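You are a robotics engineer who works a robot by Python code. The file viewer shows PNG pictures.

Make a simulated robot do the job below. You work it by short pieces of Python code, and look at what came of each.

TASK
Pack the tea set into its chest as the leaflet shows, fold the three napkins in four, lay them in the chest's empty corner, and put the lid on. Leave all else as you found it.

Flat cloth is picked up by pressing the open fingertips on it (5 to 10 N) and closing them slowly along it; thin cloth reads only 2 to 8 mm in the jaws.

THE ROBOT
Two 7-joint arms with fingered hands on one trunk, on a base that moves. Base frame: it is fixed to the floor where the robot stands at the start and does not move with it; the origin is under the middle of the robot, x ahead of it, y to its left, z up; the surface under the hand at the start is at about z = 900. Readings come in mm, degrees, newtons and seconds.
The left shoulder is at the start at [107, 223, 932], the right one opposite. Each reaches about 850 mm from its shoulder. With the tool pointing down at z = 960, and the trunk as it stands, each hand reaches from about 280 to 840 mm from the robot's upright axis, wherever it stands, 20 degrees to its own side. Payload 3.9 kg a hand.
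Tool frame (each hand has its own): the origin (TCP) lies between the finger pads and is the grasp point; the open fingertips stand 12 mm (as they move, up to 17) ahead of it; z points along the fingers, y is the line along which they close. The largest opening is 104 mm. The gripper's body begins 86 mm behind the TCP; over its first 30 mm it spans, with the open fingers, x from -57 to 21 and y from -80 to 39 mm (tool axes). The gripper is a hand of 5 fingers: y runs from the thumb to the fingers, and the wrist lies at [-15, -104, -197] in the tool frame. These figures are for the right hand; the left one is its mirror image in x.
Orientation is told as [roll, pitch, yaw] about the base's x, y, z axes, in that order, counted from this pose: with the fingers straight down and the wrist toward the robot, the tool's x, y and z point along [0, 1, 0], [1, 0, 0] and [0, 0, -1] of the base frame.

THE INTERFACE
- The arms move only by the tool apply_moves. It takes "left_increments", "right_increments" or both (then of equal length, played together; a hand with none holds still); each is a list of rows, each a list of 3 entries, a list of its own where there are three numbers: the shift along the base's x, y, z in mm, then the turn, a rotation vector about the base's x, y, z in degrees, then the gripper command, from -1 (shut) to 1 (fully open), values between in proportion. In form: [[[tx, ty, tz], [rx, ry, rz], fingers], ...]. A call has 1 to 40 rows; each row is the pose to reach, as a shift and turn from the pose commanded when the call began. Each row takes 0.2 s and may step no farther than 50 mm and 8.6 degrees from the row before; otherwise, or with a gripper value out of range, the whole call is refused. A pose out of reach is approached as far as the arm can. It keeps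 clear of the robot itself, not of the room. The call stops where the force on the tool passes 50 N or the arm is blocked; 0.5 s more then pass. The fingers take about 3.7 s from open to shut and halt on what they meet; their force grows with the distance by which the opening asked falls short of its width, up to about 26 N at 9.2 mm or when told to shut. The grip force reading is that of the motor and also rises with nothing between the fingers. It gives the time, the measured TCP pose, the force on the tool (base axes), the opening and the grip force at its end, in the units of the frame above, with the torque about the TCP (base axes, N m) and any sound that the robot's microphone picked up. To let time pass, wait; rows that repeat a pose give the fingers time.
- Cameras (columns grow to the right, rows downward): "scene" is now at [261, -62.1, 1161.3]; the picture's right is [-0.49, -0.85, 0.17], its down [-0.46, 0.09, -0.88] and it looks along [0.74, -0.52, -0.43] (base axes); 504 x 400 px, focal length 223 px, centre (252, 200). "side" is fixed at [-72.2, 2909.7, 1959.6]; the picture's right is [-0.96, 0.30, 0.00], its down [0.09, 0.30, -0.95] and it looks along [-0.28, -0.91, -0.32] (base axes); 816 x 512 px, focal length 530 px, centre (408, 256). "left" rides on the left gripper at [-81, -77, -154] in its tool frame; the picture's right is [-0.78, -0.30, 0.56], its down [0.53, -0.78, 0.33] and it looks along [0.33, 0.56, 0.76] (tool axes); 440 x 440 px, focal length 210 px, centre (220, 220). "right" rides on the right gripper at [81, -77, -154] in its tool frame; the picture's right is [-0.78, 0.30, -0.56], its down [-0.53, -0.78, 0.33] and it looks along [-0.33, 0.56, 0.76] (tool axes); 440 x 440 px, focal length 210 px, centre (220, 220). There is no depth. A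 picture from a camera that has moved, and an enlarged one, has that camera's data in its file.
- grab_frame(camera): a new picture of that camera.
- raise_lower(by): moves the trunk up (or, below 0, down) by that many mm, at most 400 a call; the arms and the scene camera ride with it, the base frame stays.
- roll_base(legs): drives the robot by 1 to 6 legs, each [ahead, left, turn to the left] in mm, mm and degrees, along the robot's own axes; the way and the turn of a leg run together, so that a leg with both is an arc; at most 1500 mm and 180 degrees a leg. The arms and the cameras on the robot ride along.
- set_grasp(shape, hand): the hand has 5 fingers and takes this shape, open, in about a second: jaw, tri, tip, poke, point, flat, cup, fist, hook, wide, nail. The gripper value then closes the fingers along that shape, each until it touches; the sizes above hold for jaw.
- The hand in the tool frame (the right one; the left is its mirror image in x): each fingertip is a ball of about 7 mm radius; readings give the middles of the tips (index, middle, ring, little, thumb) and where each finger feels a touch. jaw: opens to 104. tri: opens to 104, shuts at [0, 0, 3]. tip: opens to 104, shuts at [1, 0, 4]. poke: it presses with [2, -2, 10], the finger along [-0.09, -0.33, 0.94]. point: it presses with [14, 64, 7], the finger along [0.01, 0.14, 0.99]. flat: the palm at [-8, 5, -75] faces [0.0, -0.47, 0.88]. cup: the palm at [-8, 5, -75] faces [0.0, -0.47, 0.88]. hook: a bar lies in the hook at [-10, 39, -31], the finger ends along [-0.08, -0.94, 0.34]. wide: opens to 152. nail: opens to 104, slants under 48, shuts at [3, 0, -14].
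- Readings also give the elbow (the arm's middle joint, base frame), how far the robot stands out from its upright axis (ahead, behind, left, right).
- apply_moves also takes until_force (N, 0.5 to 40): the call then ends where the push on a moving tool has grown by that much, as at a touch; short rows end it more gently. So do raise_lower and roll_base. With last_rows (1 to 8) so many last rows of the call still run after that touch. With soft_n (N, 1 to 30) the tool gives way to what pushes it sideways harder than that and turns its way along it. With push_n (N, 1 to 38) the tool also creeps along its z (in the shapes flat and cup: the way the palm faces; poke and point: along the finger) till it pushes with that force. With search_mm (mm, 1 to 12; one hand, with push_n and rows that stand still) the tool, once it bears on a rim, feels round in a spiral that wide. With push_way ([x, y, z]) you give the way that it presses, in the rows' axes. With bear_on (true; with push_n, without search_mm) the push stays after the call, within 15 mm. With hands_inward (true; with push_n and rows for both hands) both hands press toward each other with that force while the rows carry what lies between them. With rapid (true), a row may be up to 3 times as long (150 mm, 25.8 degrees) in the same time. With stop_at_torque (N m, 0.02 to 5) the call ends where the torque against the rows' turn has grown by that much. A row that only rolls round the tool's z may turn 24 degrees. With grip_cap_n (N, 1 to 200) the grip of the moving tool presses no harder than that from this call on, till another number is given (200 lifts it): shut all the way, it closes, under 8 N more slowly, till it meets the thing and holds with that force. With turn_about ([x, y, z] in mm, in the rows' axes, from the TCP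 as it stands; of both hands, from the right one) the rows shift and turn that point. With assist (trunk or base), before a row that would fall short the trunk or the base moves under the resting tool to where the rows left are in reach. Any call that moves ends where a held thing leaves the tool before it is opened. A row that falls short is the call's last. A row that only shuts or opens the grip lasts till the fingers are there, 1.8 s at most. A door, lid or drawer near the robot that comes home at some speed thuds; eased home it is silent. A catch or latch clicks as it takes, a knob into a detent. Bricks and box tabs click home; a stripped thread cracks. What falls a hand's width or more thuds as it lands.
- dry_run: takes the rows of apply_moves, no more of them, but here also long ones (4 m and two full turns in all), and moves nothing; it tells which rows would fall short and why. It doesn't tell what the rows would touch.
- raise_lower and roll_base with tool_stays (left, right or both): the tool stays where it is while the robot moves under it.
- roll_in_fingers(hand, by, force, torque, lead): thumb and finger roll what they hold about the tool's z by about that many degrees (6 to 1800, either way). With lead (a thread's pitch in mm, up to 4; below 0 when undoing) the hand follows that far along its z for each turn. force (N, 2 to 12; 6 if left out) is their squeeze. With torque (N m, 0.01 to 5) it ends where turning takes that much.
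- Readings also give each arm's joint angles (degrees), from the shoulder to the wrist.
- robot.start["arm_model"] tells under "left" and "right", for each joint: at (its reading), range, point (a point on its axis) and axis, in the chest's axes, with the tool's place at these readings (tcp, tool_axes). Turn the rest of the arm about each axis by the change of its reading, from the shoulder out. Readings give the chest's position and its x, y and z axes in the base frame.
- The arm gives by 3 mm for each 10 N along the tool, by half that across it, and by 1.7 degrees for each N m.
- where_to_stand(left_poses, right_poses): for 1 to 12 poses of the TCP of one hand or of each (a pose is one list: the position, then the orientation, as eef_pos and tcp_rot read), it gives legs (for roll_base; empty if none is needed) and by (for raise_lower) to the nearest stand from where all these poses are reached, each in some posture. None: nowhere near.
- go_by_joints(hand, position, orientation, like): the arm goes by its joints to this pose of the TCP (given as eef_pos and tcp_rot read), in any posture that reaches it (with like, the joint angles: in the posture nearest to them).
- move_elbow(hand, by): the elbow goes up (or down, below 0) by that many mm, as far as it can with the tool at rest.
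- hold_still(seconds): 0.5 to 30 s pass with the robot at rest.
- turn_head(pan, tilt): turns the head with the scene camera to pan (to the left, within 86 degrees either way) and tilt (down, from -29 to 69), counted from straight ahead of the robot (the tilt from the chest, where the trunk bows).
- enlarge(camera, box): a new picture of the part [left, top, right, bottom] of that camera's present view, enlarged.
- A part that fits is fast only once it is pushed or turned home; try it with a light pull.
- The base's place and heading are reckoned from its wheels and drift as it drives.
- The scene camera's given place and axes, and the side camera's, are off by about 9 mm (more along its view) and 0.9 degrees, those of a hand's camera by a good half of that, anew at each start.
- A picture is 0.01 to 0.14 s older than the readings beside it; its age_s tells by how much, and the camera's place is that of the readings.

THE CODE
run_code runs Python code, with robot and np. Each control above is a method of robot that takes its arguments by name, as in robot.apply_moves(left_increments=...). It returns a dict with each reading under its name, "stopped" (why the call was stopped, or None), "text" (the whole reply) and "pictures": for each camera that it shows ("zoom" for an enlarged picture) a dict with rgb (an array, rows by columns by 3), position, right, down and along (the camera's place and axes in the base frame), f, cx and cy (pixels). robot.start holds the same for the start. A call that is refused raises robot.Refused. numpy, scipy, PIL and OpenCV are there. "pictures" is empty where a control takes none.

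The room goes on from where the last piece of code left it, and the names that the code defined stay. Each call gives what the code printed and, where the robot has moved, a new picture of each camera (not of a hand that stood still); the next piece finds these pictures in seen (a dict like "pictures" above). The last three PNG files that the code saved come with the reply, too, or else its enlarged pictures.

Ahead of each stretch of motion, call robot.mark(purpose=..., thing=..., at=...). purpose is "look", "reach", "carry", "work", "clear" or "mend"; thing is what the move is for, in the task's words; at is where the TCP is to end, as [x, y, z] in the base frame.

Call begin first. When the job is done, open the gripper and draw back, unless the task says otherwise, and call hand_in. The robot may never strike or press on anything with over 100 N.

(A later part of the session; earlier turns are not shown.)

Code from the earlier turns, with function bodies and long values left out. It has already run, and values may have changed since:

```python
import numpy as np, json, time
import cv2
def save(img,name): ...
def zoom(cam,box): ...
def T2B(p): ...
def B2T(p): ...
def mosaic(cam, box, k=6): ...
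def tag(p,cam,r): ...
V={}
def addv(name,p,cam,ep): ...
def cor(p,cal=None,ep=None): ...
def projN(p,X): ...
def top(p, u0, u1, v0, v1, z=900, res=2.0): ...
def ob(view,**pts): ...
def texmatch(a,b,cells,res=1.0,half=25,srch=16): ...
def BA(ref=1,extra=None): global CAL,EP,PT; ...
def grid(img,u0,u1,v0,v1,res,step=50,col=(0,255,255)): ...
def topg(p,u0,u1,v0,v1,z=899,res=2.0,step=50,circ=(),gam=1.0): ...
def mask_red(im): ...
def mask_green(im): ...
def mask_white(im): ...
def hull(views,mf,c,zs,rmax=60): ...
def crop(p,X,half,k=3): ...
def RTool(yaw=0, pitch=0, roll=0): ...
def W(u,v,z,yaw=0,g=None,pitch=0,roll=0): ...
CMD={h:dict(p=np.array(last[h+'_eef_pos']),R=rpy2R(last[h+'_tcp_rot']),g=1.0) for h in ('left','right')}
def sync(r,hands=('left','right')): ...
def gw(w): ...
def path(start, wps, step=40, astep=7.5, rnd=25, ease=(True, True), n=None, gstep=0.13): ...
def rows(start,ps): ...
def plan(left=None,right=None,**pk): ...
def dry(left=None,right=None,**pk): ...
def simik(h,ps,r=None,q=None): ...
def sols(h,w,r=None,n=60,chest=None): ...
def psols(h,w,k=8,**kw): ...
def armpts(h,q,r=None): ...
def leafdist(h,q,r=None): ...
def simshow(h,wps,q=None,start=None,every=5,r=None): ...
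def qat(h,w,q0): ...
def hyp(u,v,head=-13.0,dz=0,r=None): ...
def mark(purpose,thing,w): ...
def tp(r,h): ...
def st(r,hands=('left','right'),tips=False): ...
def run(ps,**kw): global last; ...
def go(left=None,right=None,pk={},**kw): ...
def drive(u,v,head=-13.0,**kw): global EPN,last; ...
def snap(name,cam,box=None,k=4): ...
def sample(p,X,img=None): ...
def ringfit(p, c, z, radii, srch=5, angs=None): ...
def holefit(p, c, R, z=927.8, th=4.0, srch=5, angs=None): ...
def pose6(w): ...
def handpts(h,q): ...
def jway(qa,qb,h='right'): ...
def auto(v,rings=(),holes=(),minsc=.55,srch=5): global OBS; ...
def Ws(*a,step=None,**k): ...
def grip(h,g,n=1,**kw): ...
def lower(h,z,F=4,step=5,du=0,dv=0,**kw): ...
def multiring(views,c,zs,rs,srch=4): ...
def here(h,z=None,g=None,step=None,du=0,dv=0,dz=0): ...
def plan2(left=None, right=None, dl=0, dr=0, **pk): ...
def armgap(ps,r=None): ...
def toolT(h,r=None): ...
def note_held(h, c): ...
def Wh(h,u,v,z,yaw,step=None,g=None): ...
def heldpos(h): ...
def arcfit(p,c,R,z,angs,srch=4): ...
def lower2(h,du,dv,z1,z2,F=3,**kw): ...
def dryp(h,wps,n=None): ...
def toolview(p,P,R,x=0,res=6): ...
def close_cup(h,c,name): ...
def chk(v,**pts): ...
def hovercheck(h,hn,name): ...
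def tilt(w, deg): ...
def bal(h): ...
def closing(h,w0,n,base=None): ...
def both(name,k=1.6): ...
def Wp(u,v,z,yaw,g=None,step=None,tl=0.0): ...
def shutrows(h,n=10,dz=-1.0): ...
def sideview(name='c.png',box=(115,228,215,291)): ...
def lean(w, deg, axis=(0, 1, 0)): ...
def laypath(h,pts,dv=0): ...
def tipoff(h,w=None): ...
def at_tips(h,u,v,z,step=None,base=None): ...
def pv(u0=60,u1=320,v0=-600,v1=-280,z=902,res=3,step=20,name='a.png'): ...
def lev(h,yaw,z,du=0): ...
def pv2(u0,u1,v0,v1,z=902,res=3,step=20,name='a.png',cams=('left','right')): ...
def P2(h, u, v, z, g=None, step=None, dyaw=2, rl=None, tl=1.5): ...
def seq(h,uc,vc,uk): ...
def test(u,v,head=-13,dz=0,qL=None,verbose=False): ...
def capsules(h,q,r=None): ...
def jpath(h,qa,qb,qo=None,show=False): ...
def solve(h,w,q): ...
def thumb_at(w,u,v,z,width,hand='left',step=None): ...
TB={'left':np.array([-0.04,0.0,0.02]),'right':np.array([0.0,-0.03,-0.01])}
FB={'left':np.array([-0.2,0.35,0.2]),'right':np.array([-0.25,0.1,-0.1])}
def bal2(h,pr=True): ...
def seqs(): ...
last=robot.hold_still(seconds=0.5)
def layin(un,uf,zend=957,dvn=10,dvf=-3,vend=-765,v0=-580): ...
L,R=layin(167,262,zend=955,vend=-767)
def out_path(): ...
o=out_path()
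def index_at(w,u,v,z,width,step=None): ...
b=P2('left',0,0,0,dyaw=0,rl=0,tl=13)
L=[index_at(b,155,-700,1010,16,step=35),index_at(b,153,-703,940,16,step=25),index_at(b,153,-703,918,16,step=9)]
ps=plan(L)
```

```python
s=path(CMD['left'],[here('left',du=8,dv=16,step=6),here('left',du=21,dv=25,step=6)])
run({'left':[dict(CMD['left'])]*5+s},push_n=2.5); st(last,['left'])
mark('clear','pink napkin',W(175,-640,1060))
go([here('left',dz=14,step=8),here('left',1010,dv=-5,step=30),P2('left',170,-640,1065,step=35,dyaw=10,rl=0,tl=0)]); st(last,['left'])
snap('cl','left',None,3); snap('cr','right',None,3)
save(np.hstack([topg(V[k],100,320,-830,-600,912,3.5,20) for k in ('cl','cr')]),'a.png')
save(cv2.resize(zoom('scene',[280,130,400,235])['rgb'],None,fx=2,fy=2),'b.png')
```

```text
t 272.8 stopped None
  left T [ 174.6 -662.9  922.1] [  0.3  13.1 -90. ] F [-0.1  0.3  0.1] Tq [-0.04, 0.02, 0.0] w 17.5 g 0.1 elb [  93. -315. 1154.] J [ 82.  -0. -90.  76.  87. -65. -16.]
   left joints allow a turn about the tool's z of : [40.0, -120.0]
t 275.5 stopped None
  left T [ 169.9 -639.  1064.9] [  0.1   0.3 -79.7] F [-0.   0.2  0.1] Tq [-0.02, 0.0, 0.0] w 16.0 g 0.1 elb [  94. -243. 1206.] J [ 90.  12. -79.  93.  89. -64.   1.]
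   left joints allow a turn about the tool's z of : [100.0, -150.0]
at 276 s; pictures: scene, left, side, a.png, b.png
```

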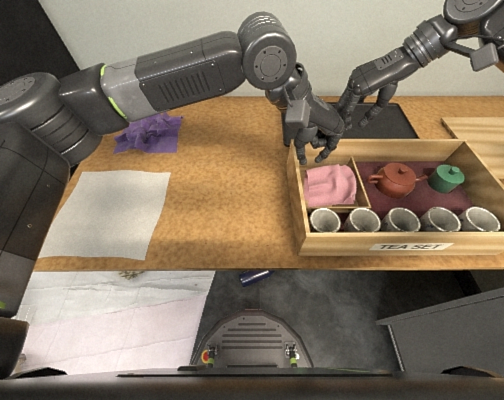

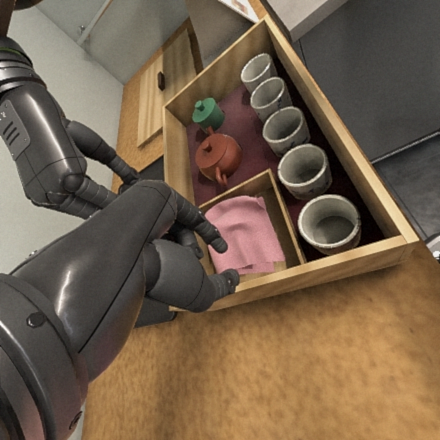

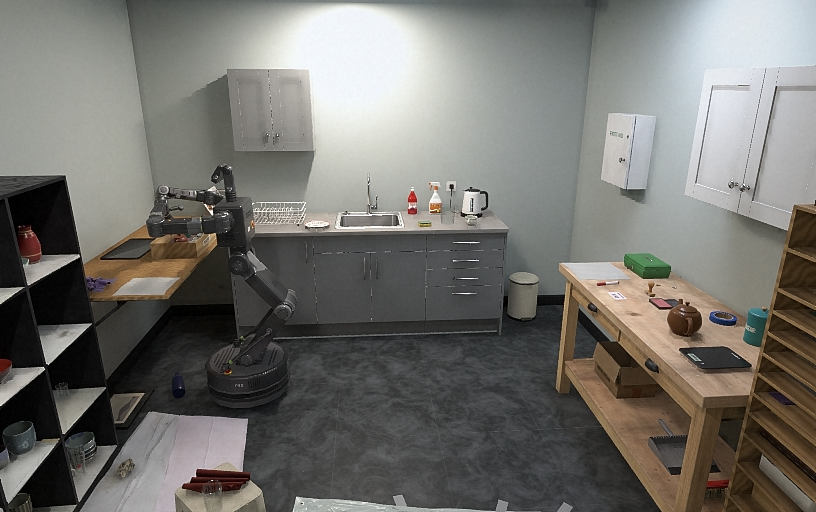

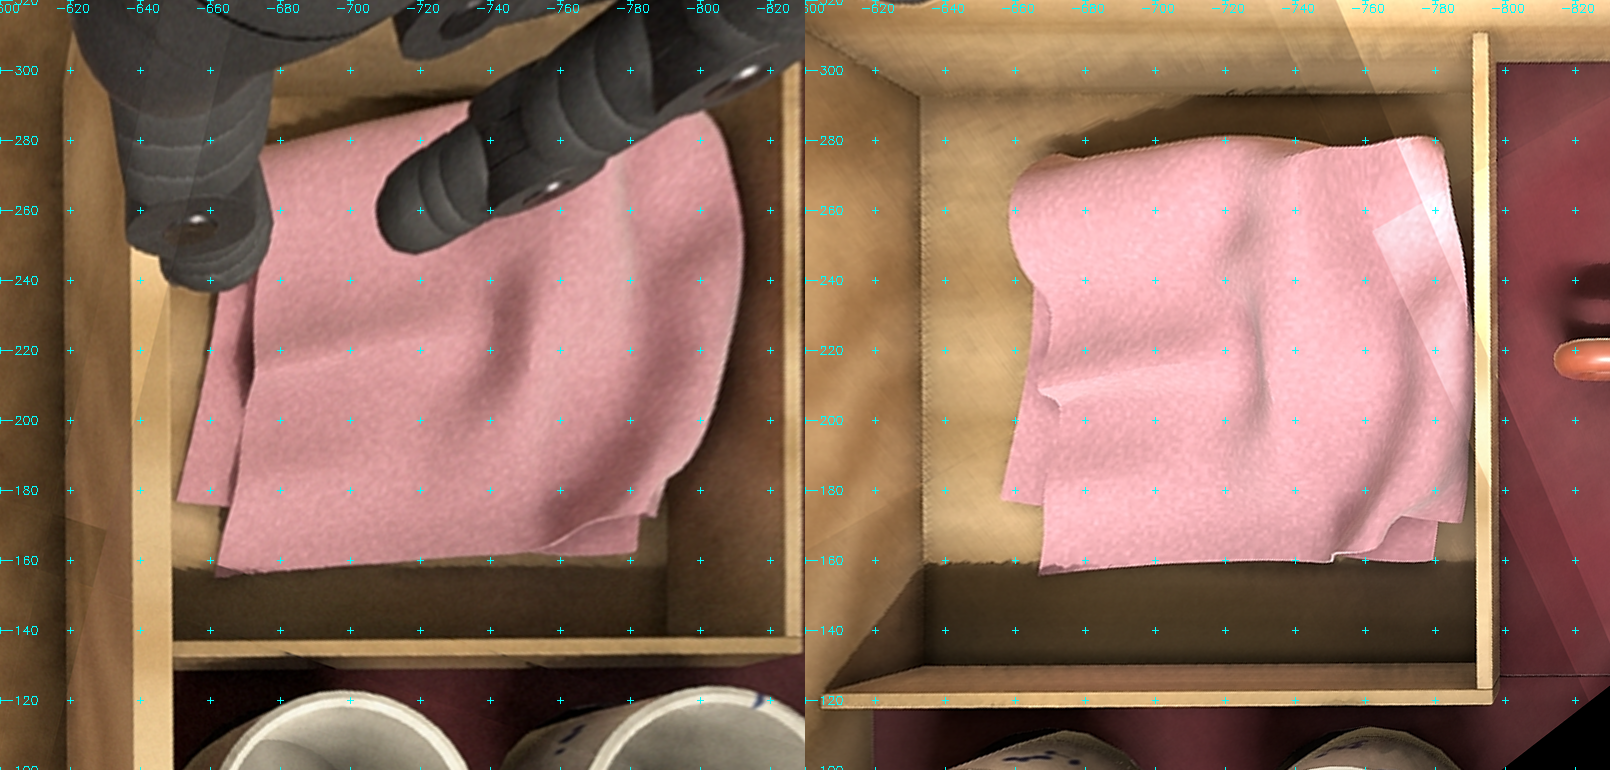

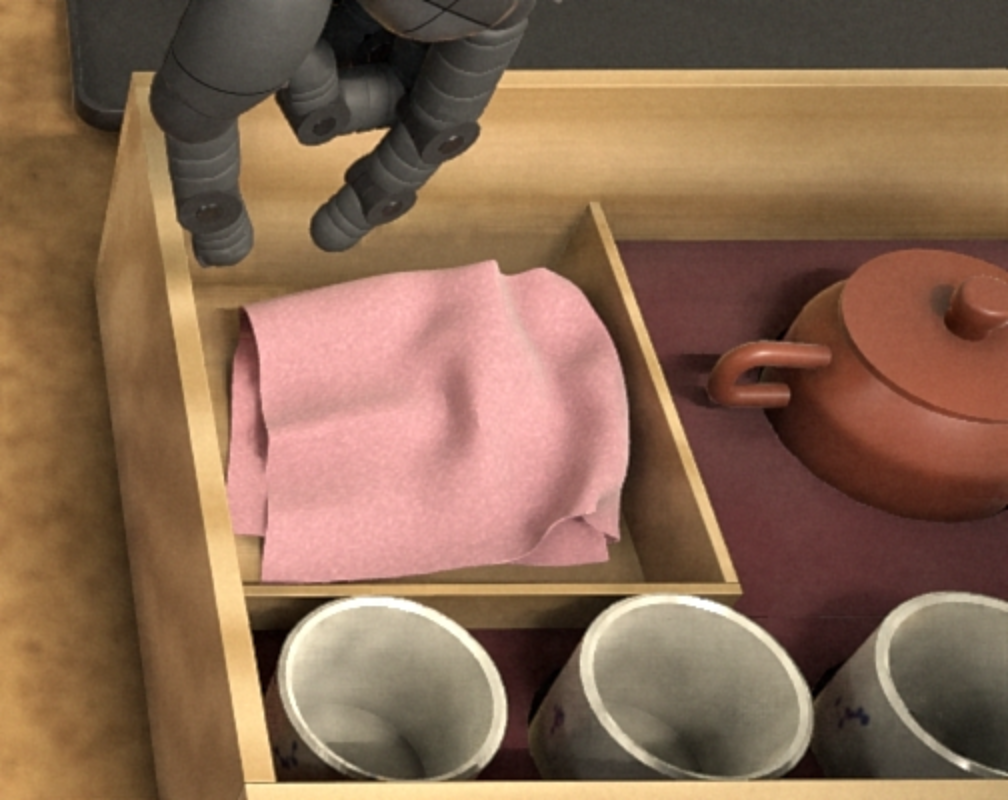

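```python
snap('ws','scene',[10,95,200,275],4)
save(topg(V['ws'],0,600,-330,20,900.5,1.8,25),'a.png')
def simseq(Ls,Rs,r=None,d=np.zeros(3)):
    for h,S in (('left',Ls),('right',Rs)):
        s=dict(CMD[h]); s['p']=s['p']+d; q=None; line=[]
        for w in S:
            ps_=path(s,[dict(w,g=0)],rnd=0,step=30); o=simik(h,ps_,r,q=q); q=o[-1][0]; s=dict(w,g=0); line.append('%.0f%s'%(max(x[1] for x in o),np.round(q).astype(int).tolist()))
        print('  ',h,' '.join(line))
Ls=[W(150,-250,1030,-40),W(140,-40,912,-8),W(130,-200,1060,-8),W(110,-335,1050,-8),lean(W(270,-335,922,-8),25)]
Rs=[W(200,-560,1060,50),W(140,-251,912,8),W(130,-411,1060,8),W(110,-546,1050,8),lean(W(270,-546,922,8),25)]
simseq(Ls,Rs)
print(dryp('right',Rs[:2]))
```

```text
left 0[83, 80, -77, 125, 88, -59, 6] 0[71, 97, -89, 109, 79, -34, 9] 0[85, 87, -71, 134, 74, -71, 41] 8[86, 60, -73, 141, 65, -89, 70] 0[78, 39, -81, 85, 74, -79, 39]
   right 0[98, 40, -88, 113, 81, -60, 27] 29[75, -20, -93, 75, 38, -88, 92] 3[84, 1, -75, 110, 50, -109, 88] 0[80, 24, -70, 133, 54, -110, 86] 0[73, 17, -73, 77, 63, -86, 49]
(14, 'right hand would fall short: row 6, 7, 8, 9, 10, 11, 12, 13, 14 (row 6: the arm would meet the other arm; short by 31.0 mm and 5.0 degrees; no clear posture reaches the last pose from here; it does with the base 71.0 mm ahead and 71.0 to the left; it does with the tool turned by [11.0, 10.0, 0.0] degrees about the base axes; with assist the robot looks for a place from which the rows are in reach)')
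at 276 s; pictures: scene, side, a.png
```

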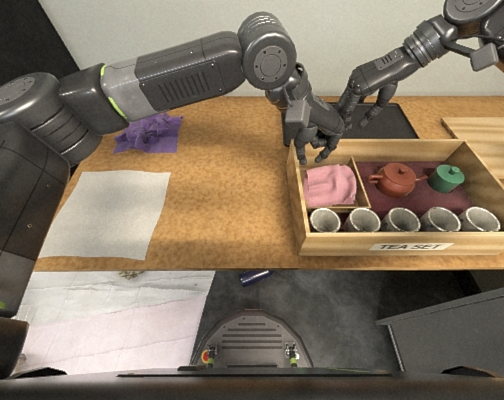

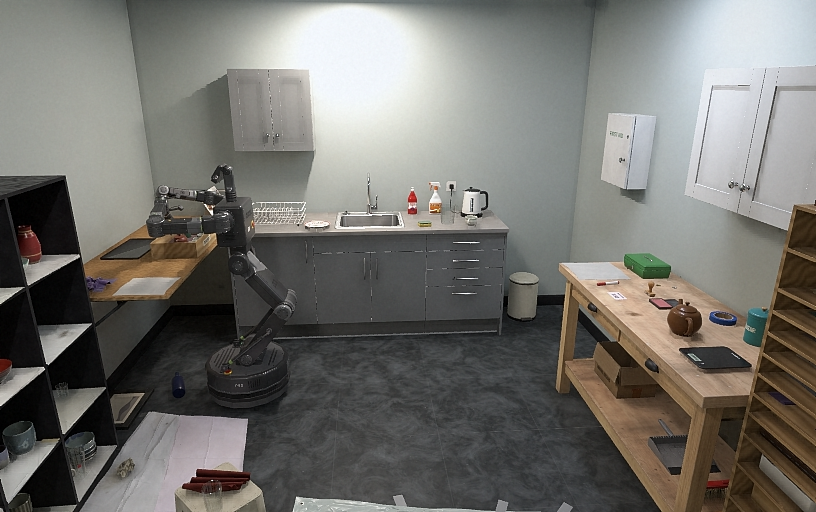

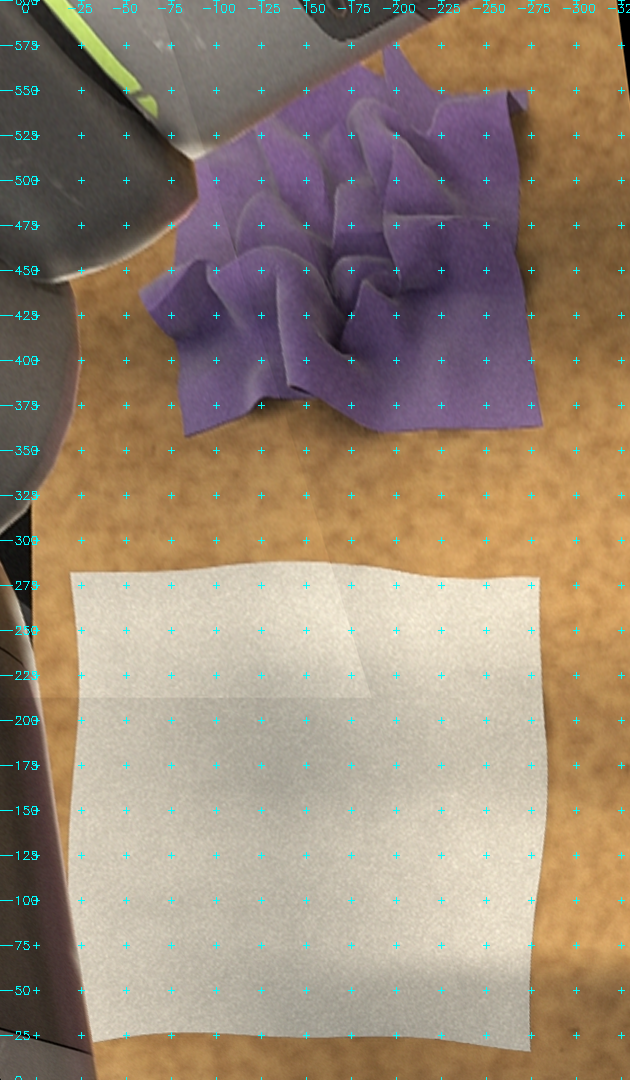

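```python
mark('reach','white napkin',W(147,-44,912))
drive(-262,-300); st(last)
snap('ws','scene',[90,95,300,275],4)
save(topg(V['ws'],0,320,-330,20,900.5,3,25),'a.png')
Ls=[W(150,-250,1010,-40),W(147,-44,912,-8),W(130,-150,1060,-8),W(110,-225,1050,-8),lean(W(270,-225,922,-8),25),P2('left',150,-330,912)]
Rs=[W(200,-480,1040,50),W(144,-259,912,8),W(130,-365,1060,8),W(110,-440,1050,8),lean(W(270,-440,922,8),25),P2('right',255,-330,912)]
simseq(Ls,Rs)
```

```text
base [-253.2 -308.6    0. ] -13.6 None
t 277.9 stopped None
  left T [ 153.1 -433.7 1066.2] [  0.1   0.2 -80.5] F [-0.4 -0.1  0. ] Tq [-0.01, -0.03, 0.03] w 16.0 g 0.0 elb [  85.  -32. 1204.] J [ 90.  13. -79.  93.  90. -64.  -0.]
  right T [ 244.2 -541.3 1086.7] [-2.2 -0.1 89.3] F [ 0.2 -0.3 -0.6] Tq [0.07, 0.01, 0.0] w 14.1 g 0.1 elb [ -13. -761. 1213.] J [ 92.  48. -76.  78. 118. -84. -59.]
   left 0[86, 44, -85, 124, 63, -66, 46] 0[72, 74, -90, 129, 42, -57, 62] 0[91, 56, -78, 136, 63, -87, 72] 0[91, 39, -81, 136, 60, -95, 86] 0[81, 25, -85, 77, 74, -78, 46] 0[74, 29, -85, 103, 81, -54, -18]
   right 0[92, 57, -85, 110, 90, -58, 3] 0[78, 13, -96, 111, 38, -88, 92] 0[93, 33, -81, 128, 60, -94, 84] 0[90, 49, -80, 138, 61, -90, 78] 0[81, 29, -85, 78, 76, -77, 41] 0[73, 20, -75, 68, 99, -69, -52]
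at 278 s; pictures: scene, right, left, side, a.png
```

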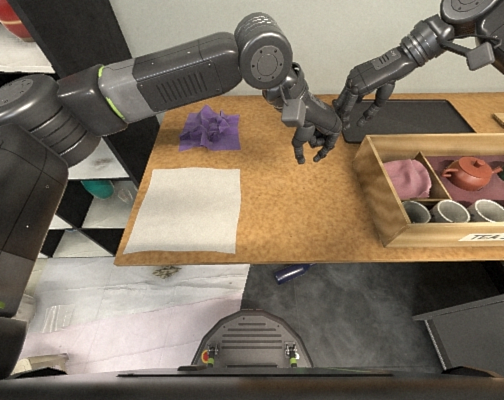

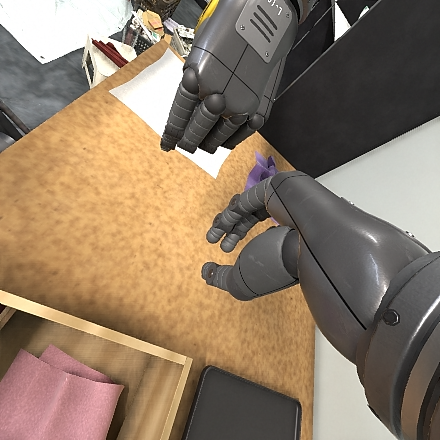

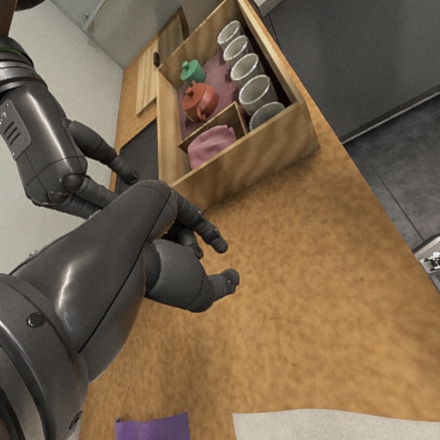

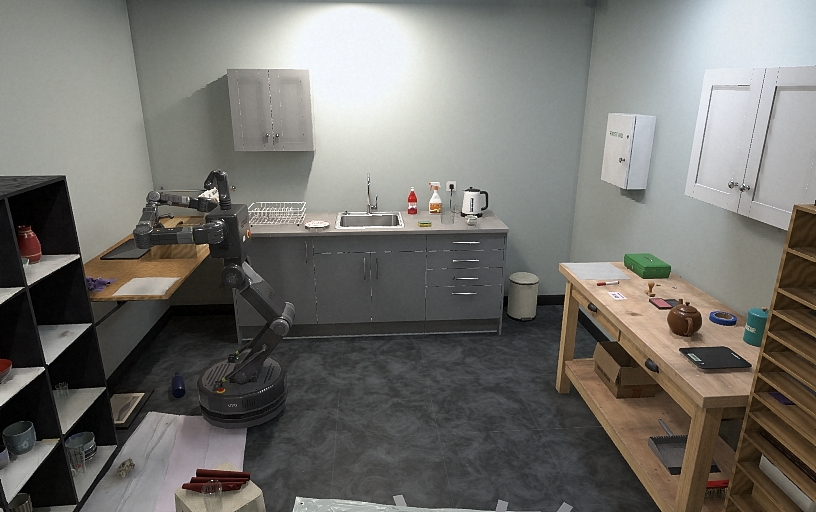

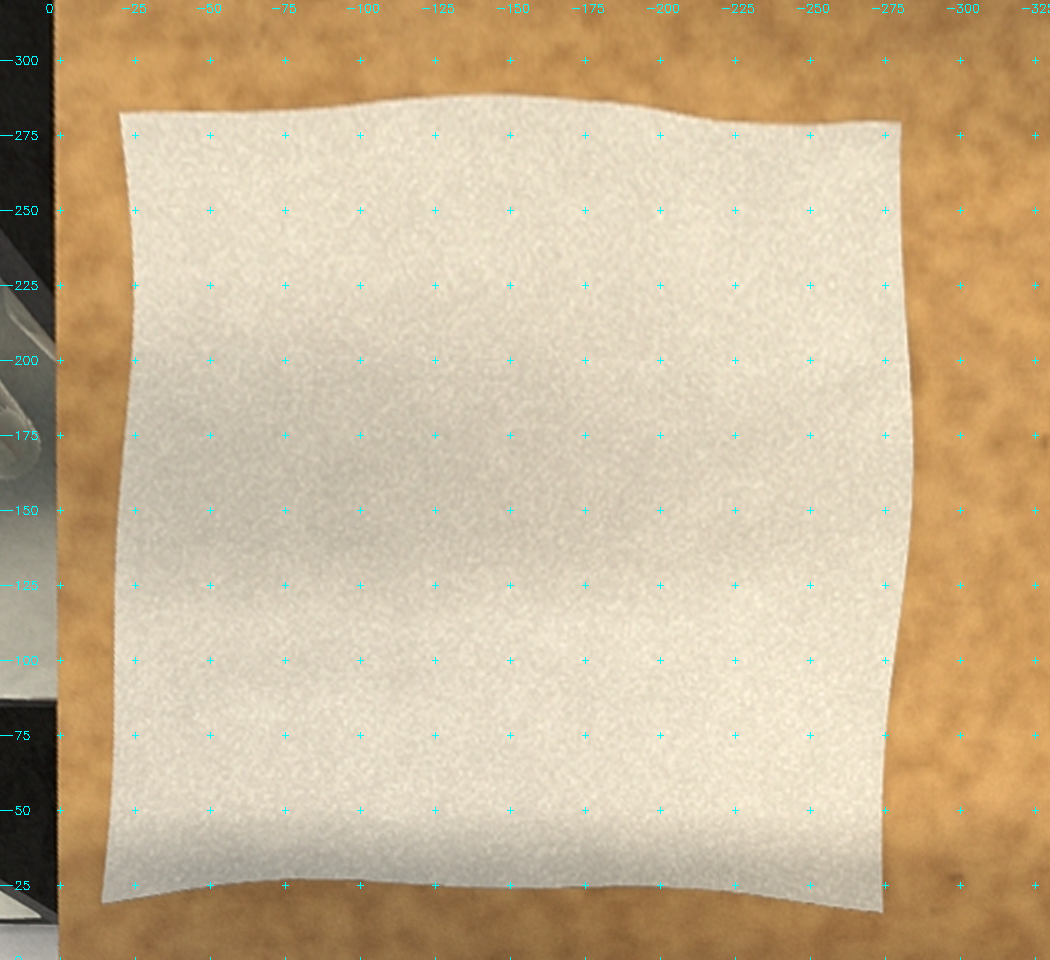

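```python
def setbias(h): TB[h]=np.array(last[h+'_ft_torque']); FB[h]=np.array(last[h+'_ft_force'])
def press(hs,target=5,F=8,n=4,tries=2,tol=5):
    for h in hs: setbias(h)
    run({h:[dict(CMD[h])]*n for h in hs},push_n=F)
    for k in range(tries+1):
        c={h:bal2(h) for h in hs}
        if all(abs(c[h]-target)<=tol for h in hs) or k==tries: break
        ps={}
        for h in hs:
            d=0 if abs(c[h]-target)<=tol else float(np.clip((target-c[h])/13,-1.8,1.8)); ps[h]=[tilt(dict(CMD[h]),d)]*3
        run(ps,push_n=F)
    st(last,hs); return c
def pinch(hs,shift=0,F=8,dt=0.5,n=12):
    ps={}
    for h in hs:
        b=dict(CMD[h]); y=b['R'][:,1].copy(); y[2]=0; y/=np.linalg.norm(y); s=shift[h] if isinstance(shift,dict) else shift
        ps[h]=[dict(tilt(b,dt*(i+1)/n),p=b['p']-y*s*(i+1)/n+[0,0,-1.0*(i+1)/n],g=-1.0) for i in range(n)]
    run(ps,push_n=F,grip_cap_n=7); st(last,hs,tips=True)
L=[Ws(150,-230,1015,-42,g=gw(32),step=42),tilt(Ws(147,-50,950,-3,step=42),-0.8),tilt(Ws(147,-42,935,-3,step=14),-0.8),tilt(Ws(147,-42,915,-3,step=10),-0.8)]
R=[Ws(205,-440,1040,50,g=gw(32),step=42),Ws(144,-272,952,3,step=42),Ws(144,-260,935,3,step=14),Ws(144,-260,915,3,step=10)]
ps=plan(L,R); print(len(ps['left'])); g_=armgap(ps)
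r=robot.dry_run(**{h+'_increments':rows(CMD[h],ps[h]) for h in ps}); print(r['text'][:200])
if g_>10 and 'short' not in r['text']:
    run(ps); st(last); mark('work','white napkin',W(147,-42,912)); press(['left','right'])
    both('b.png')
```

```text
17
arm gap 20 {'left': 'err 0.4 leaf 842', 'right': 'err 0.5 leaf 521'}
every row is in reach
left fingertips at the last pose, as now bent (base frame): [[532.0, 22.0, 910.0], [516.0, 35.0, 962.0], [517.0, 53.0, 969.0], [518.0, 64.0, 975.0], [502.0, 31.0, 910.0]]
right f
t 282.3 stopped None
  left T [149.8 -40.7 913.9] [ 0.2 -1.2 -3.2] F [-0.3  0.2  0.1] Tq [-0.05, 0.0, -0.01] w 30.7 g 0.0 elb [-128.  224. 1165.] J [ 70.  73. -88. 129.  39. -61.  67.]
  right T [ 146.5 -258.2  913.7] [0.2 0.  3.3] F [-0.2  0.1 -0.2] Tq [-0.01, -0.04, -0.01] w 28.6 g 0.0 elb [  74. -577. 1142.] J [ 80.  11. -97. 110.  40. -89.  98.]
   left joints allow a turn about the tool's z of : [220.0, -110.0]
   right joints allow a turn about the tool's z of : [90.0, -240.0]
!! ended off the aim None {'left': array([ 3. ,  0.4, -2.6]), 'right': array([ 3.3,  2. , -3. ])}
left push 10.3 cop y -26 x 1 Fy -0.9
right push 7.5 cop y 13 x 4 Fy -0.1
left push 6.7 cop y 22 x -0 Fy 0.2
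right push 6.2 cop y -13 x 2 Fy 0.4
left push 7.0 cop y -12 x -2 Fy -3.0
right push 8.2 cop y 11 x -3 Fy 1.4
t 286.0 stopped None
  left T [149.1 -41.3 911.4] [ 0.  -0.4 -2.9] F [-3.3  0.3  7.1] Tq [-0.03, 0.12, 0.0] w 30.7 g 6.3 elb [-125.  223. 1164.] J [ 70.  72. -88. 128.  40. -61.  67.]
  right T [ 148.1 -257.7  911.7] [0.2 0.4 2.8] F [1.2 0.1 8. ] Tq [-0.05, -0.14, -0.01] w 27.2 g 0.5 elb [  74. -576. 1139.] J [ 80.  11. -97. 108.  40. -89.  97.]
   left_mean force : [-1.56, -0.34, 8.84]
   left_touch : [None, None, None, None, [-4.0, -24.1, 10.7]]
   right_mean force : [0.98, 0.16, 7.66]
   left joints allow a turn about the tool's z of : [220.0, -110.0]
   right joints allow a turn about the tool's z of : [90.0, -240.0]
at 286 s; pictures: scene, right, left, side, b.png
```

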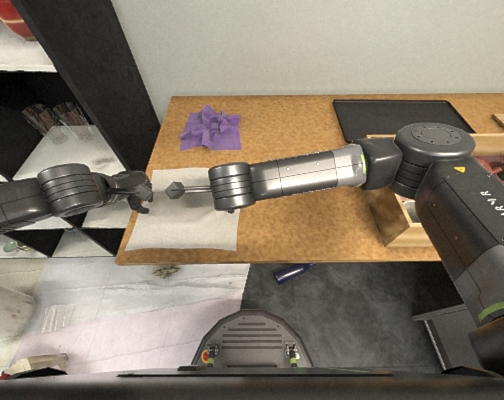

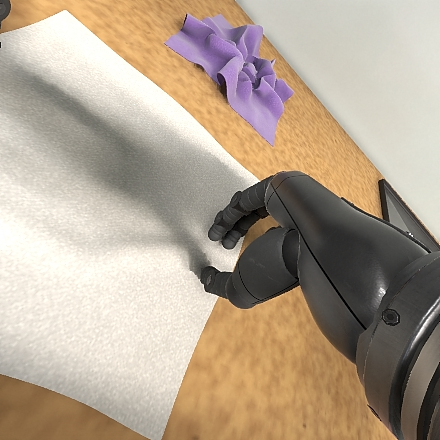

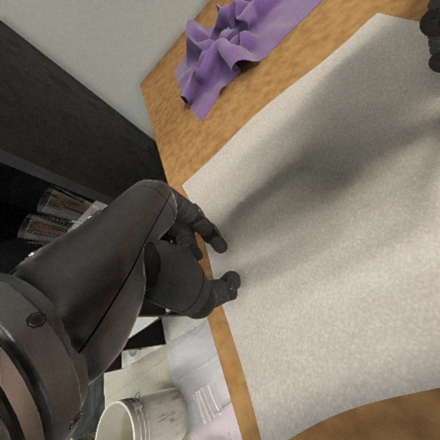

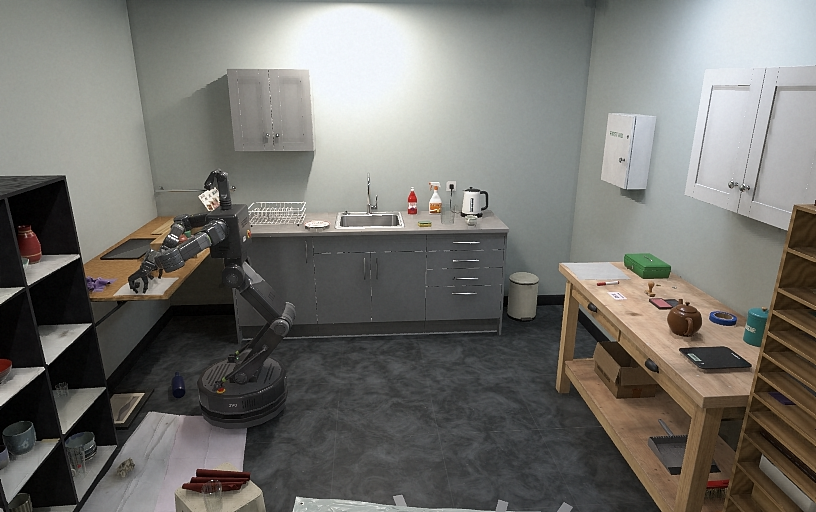

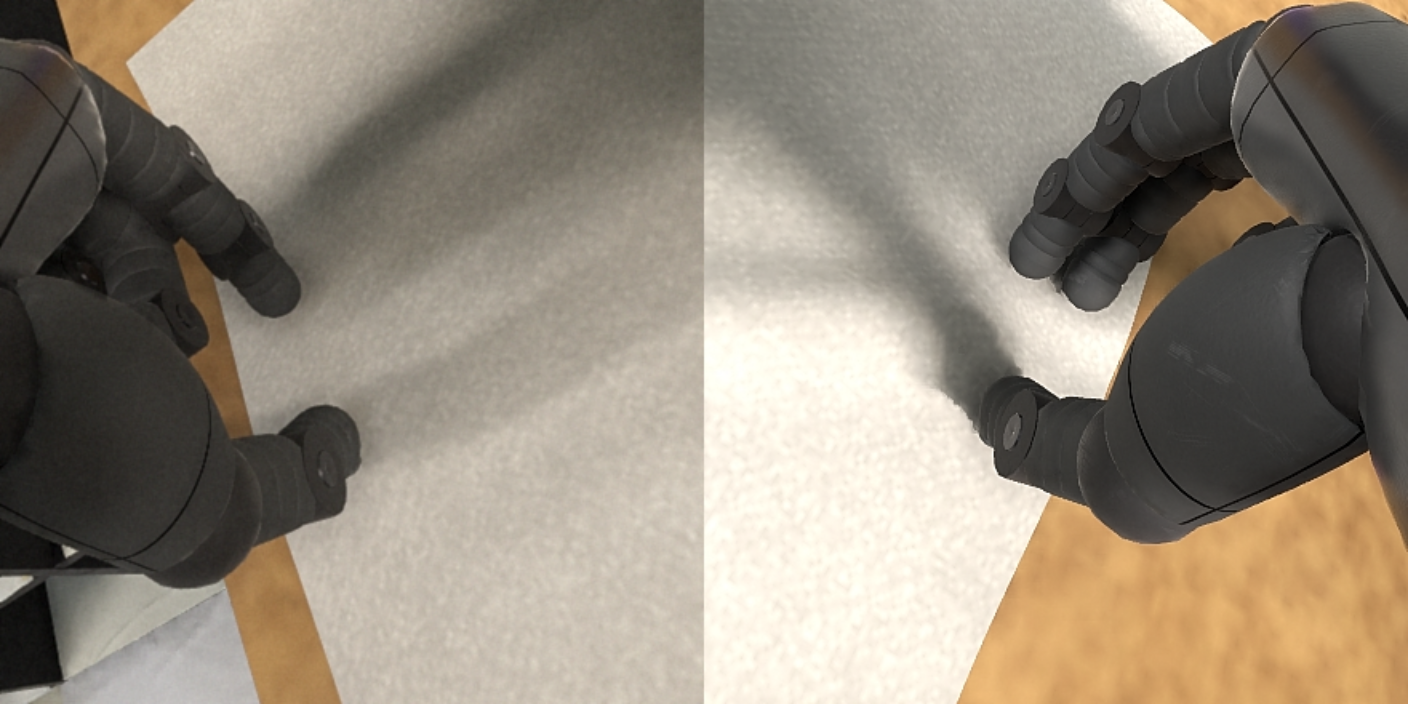

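```python
def pinch(hs,shift=0,F=8,dt=0.4,n=10,pre={}):
    ps={}
    for h in hs:
        b=tilt(dict(CMD[h]),pre.get(h,0)); y=b['R'][:,1].copy(); y[2]=0; y/=np.linalg.norm(y); s=shift[h] if isinstance(shift,dict) else shift
        ps[h]=([b] if pre else [])+[dict(tilt(b,dt*(i+1)/n),p=b['p']-y*s*(i+1)/n+[0,0,-1.0*(i+1)/n],g=-1.0) for i in range(n)]
    run(ps,push_n=F,grip_cap_n=7); st(last,hs,tips=True)
pinch(['left','right'],pre={'left':0.5,'right':-0.3})
snap('pl','left',None,3); snap('pr','right',None,3)
save(np.hstack([topg(V[k],0,320,-330,20,900.5,2.5,25) for k in ('pl','pr')]),'a.png')
both('b.png'); save(zoom('side',(112,265,192,305))['rgb'],'c.png')
```

```text
t 289.1 stopped None
  left T [149.7 -41.5 910.4] [ 0.1  0.3 -3. ] F [-2.2  0.4  7. ] Tq [-0.03, 0.05, -0.02] w 13.6 g 6.7 elb [-123.  222. 1163.] J [ 70.  72. -87. 128.  40. -61.  66.]
    tips [[-2.0, 6.2, 1.6], [9.5, -3.0, -59.1], [25.2, -4.8, -65.9], [36.8, -5.0, -70.5], [-0.2, -9.0, 1.3]]
  right T [ 149.  -258.   911.5] [0.3 0.3 2.7] F [ 2.5 -0.7  9.1] Tq [0.03, -0.14, -0.04] w 8.1 g 7.2 elb [  74. -576. 1139.] J [ 80.  11. -97. 108.  40. -89.  97.]
    tips [[7.6, 8.6, 3.0], [-9.3, 7.5, 2.8], [-24.2, -3.9, -66.4], [-36.8, -5.0, -70.2], [0.3, -6.1, 0.6]]
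   left_touch : [None, None, None, None, [-3.4, -11.6, 10.9]]
   right_touch : [[4.5, 9.9, 11.1], None, None, None, None]
   left joints allow a turn about the tool's z of : [220.0, -110.0]
   right joints allow a turn about the tool's z of : [90.0, -240.0]
at 289 s; pictures: scene, right, left, side, a.png, b.png, c.png
```

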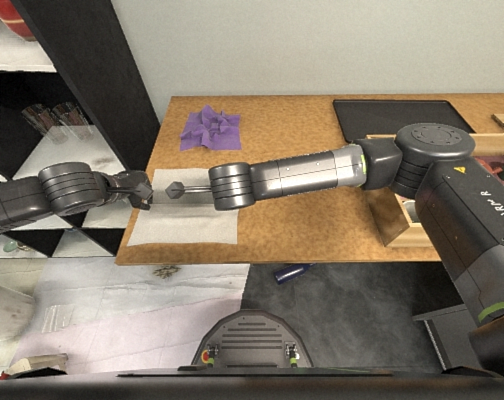

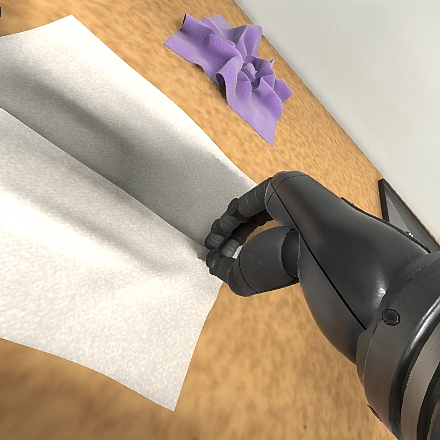

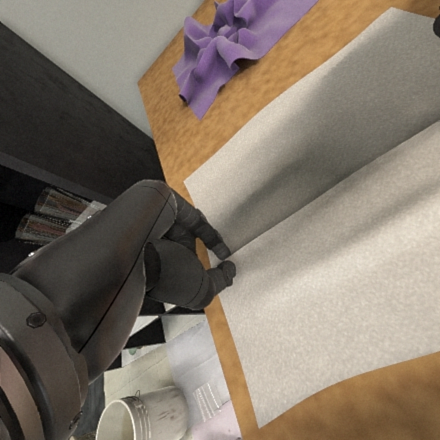

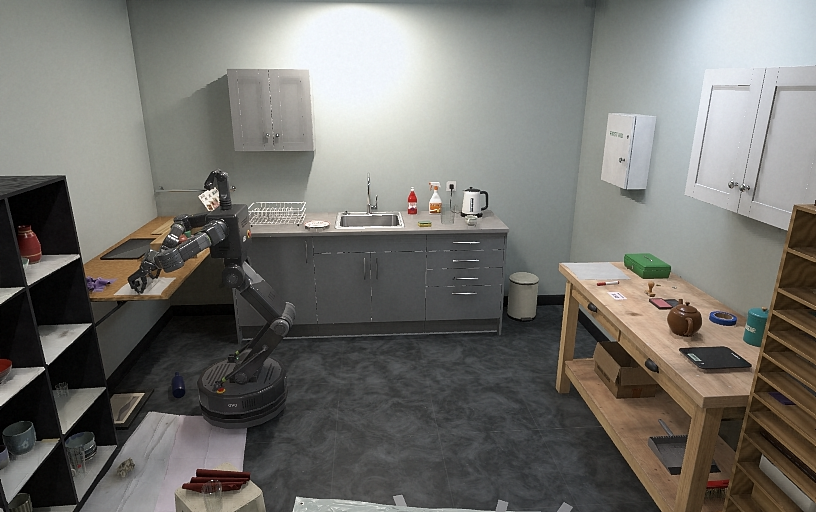

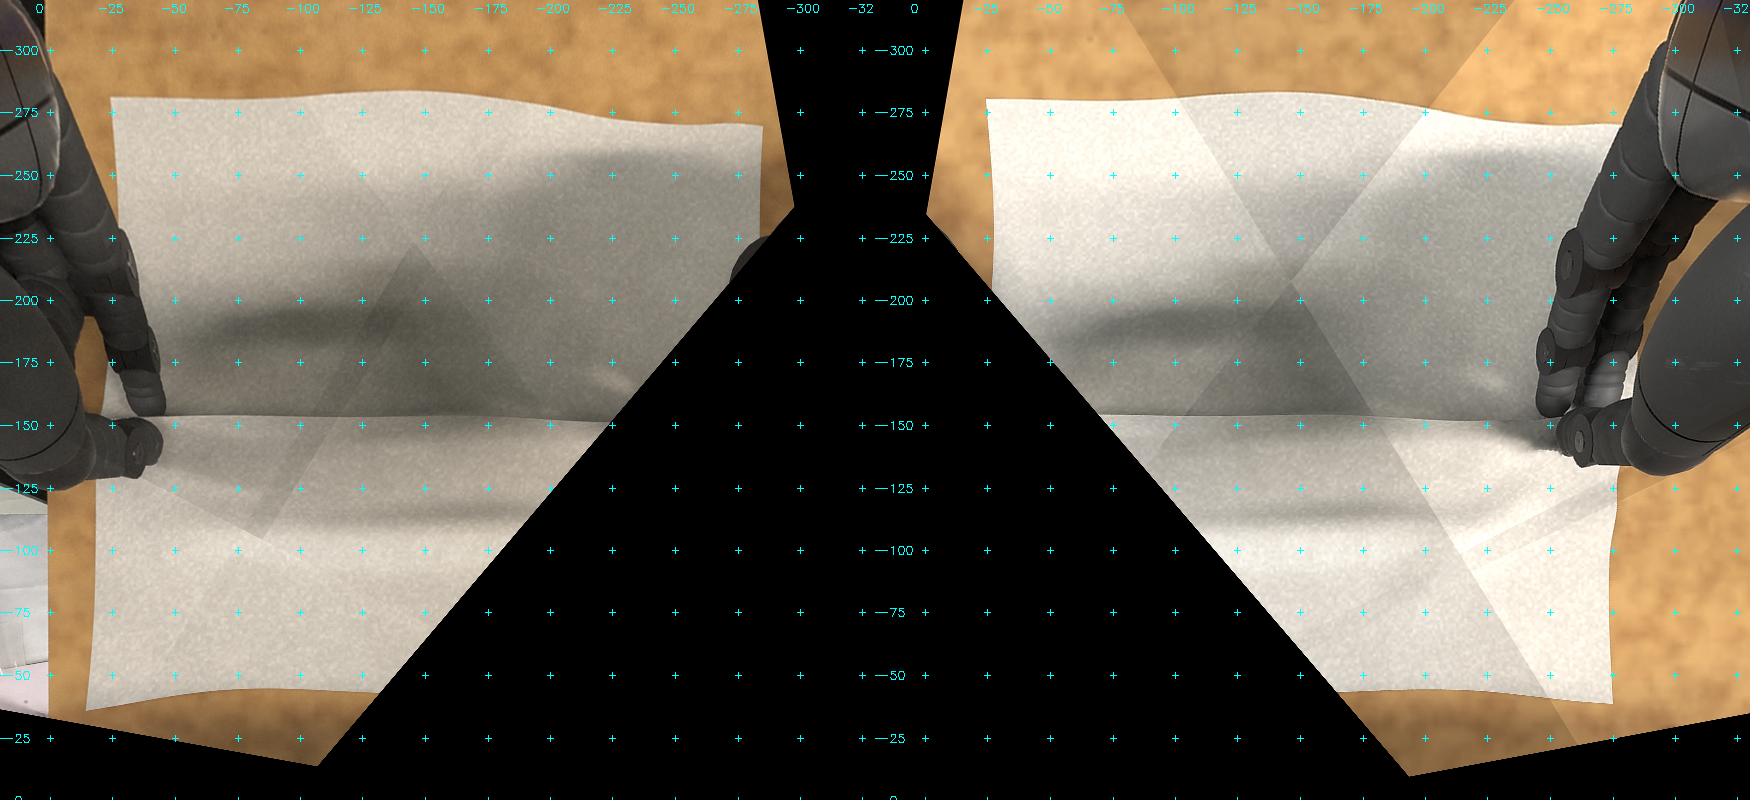

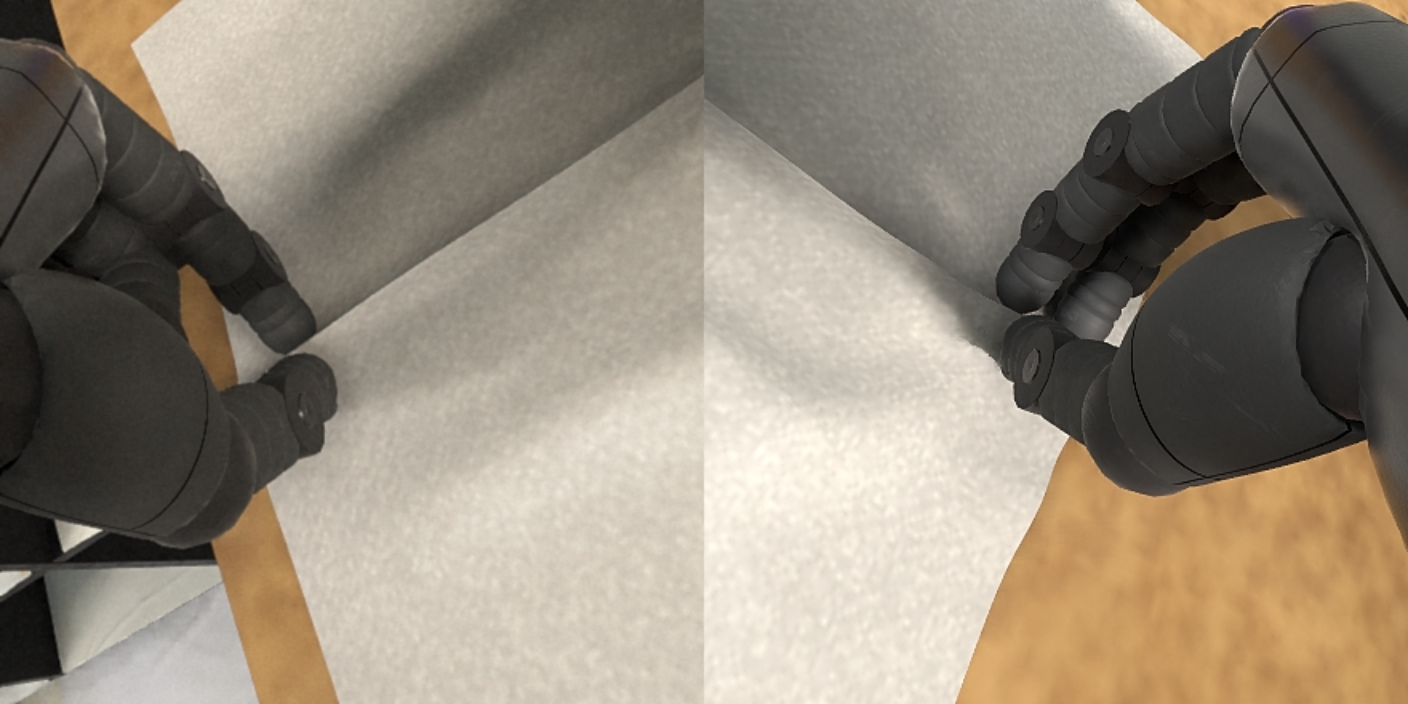

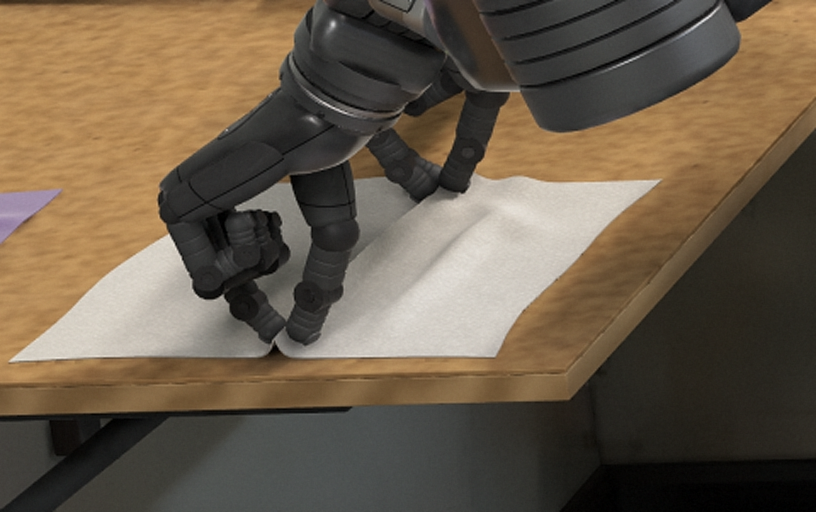

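```python
L=[here('left',dz=12,step=6),here('left',dz=30,step=12)]; R=[here('right',dz=12,step=6),here('right',dz=30,step=12)]
ps=plan(L,R); ps={h:[dict(CMD[h])]*2+p for h,p in ps.items()}
run(ps,grip_cap_n=14); st(last,tips=True)
both('b.png'); save(zoom('side',(112,260,192,305))['rgb'],'c.png')
```

```text
!! ended off the aim stopped in row 7 (right hand): the held thing left the tool; the commanded pose is now the measured one {'left': array([ 0. ,  0.3, -3. ]), 'right': array([-2.3, -0.4, -5. ])}
t 291.0 stopped stopped in row 7 (right hand): the held thing left the tool; the commanded pose is now the measured one
  left T [149.7 -41.2 937.4] [ 0.2  0.3 -3. ] F [-0.2  0.3 -0.1] Tq [-0.06, 0.0, -0.02] w 9.2 g 14.0 elb [-127.  224. 1171.] J [ 73.  73. -85. 130.  45. -64.  64.]
    tips [[-4.0, 5.7, 0.9], [9.5, -3.0, -59.1], [25.2, -4.8, -65.9], [36.8, -5.0, -70.5], [-1.4, -8.0, 2.1]]
  right T [ 146.7 -258.4  936.5] [0.1 0.9 2.9] F [-0.2  0.1 -0.4] Tq [-0.02, -0.06, -0.01] w 0.0 g 5.9 elb [  76. -578. 1151.] J [ 82.  11. -94. 110.  44. -91.  96.]
    tips [[9.2, 4.0, 4.4], [-8.9, 3.6, 4.3], [-25.0, -7.6, -56.7], [-35.1, -8.5, -62.5], [-0.4, -4.3, 2.4]]
   left joints allow a turn about the tool's z of : [220.0, -110.0]
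   right joints allow a turn about the tool's z of : [90.0, -240.0]
   stopped in row 7 (right hand) : the held thing left the tool; the commanded pose is now the measured one
at 291 s; pictures: scene, right, left, side, b.png, c.png
```

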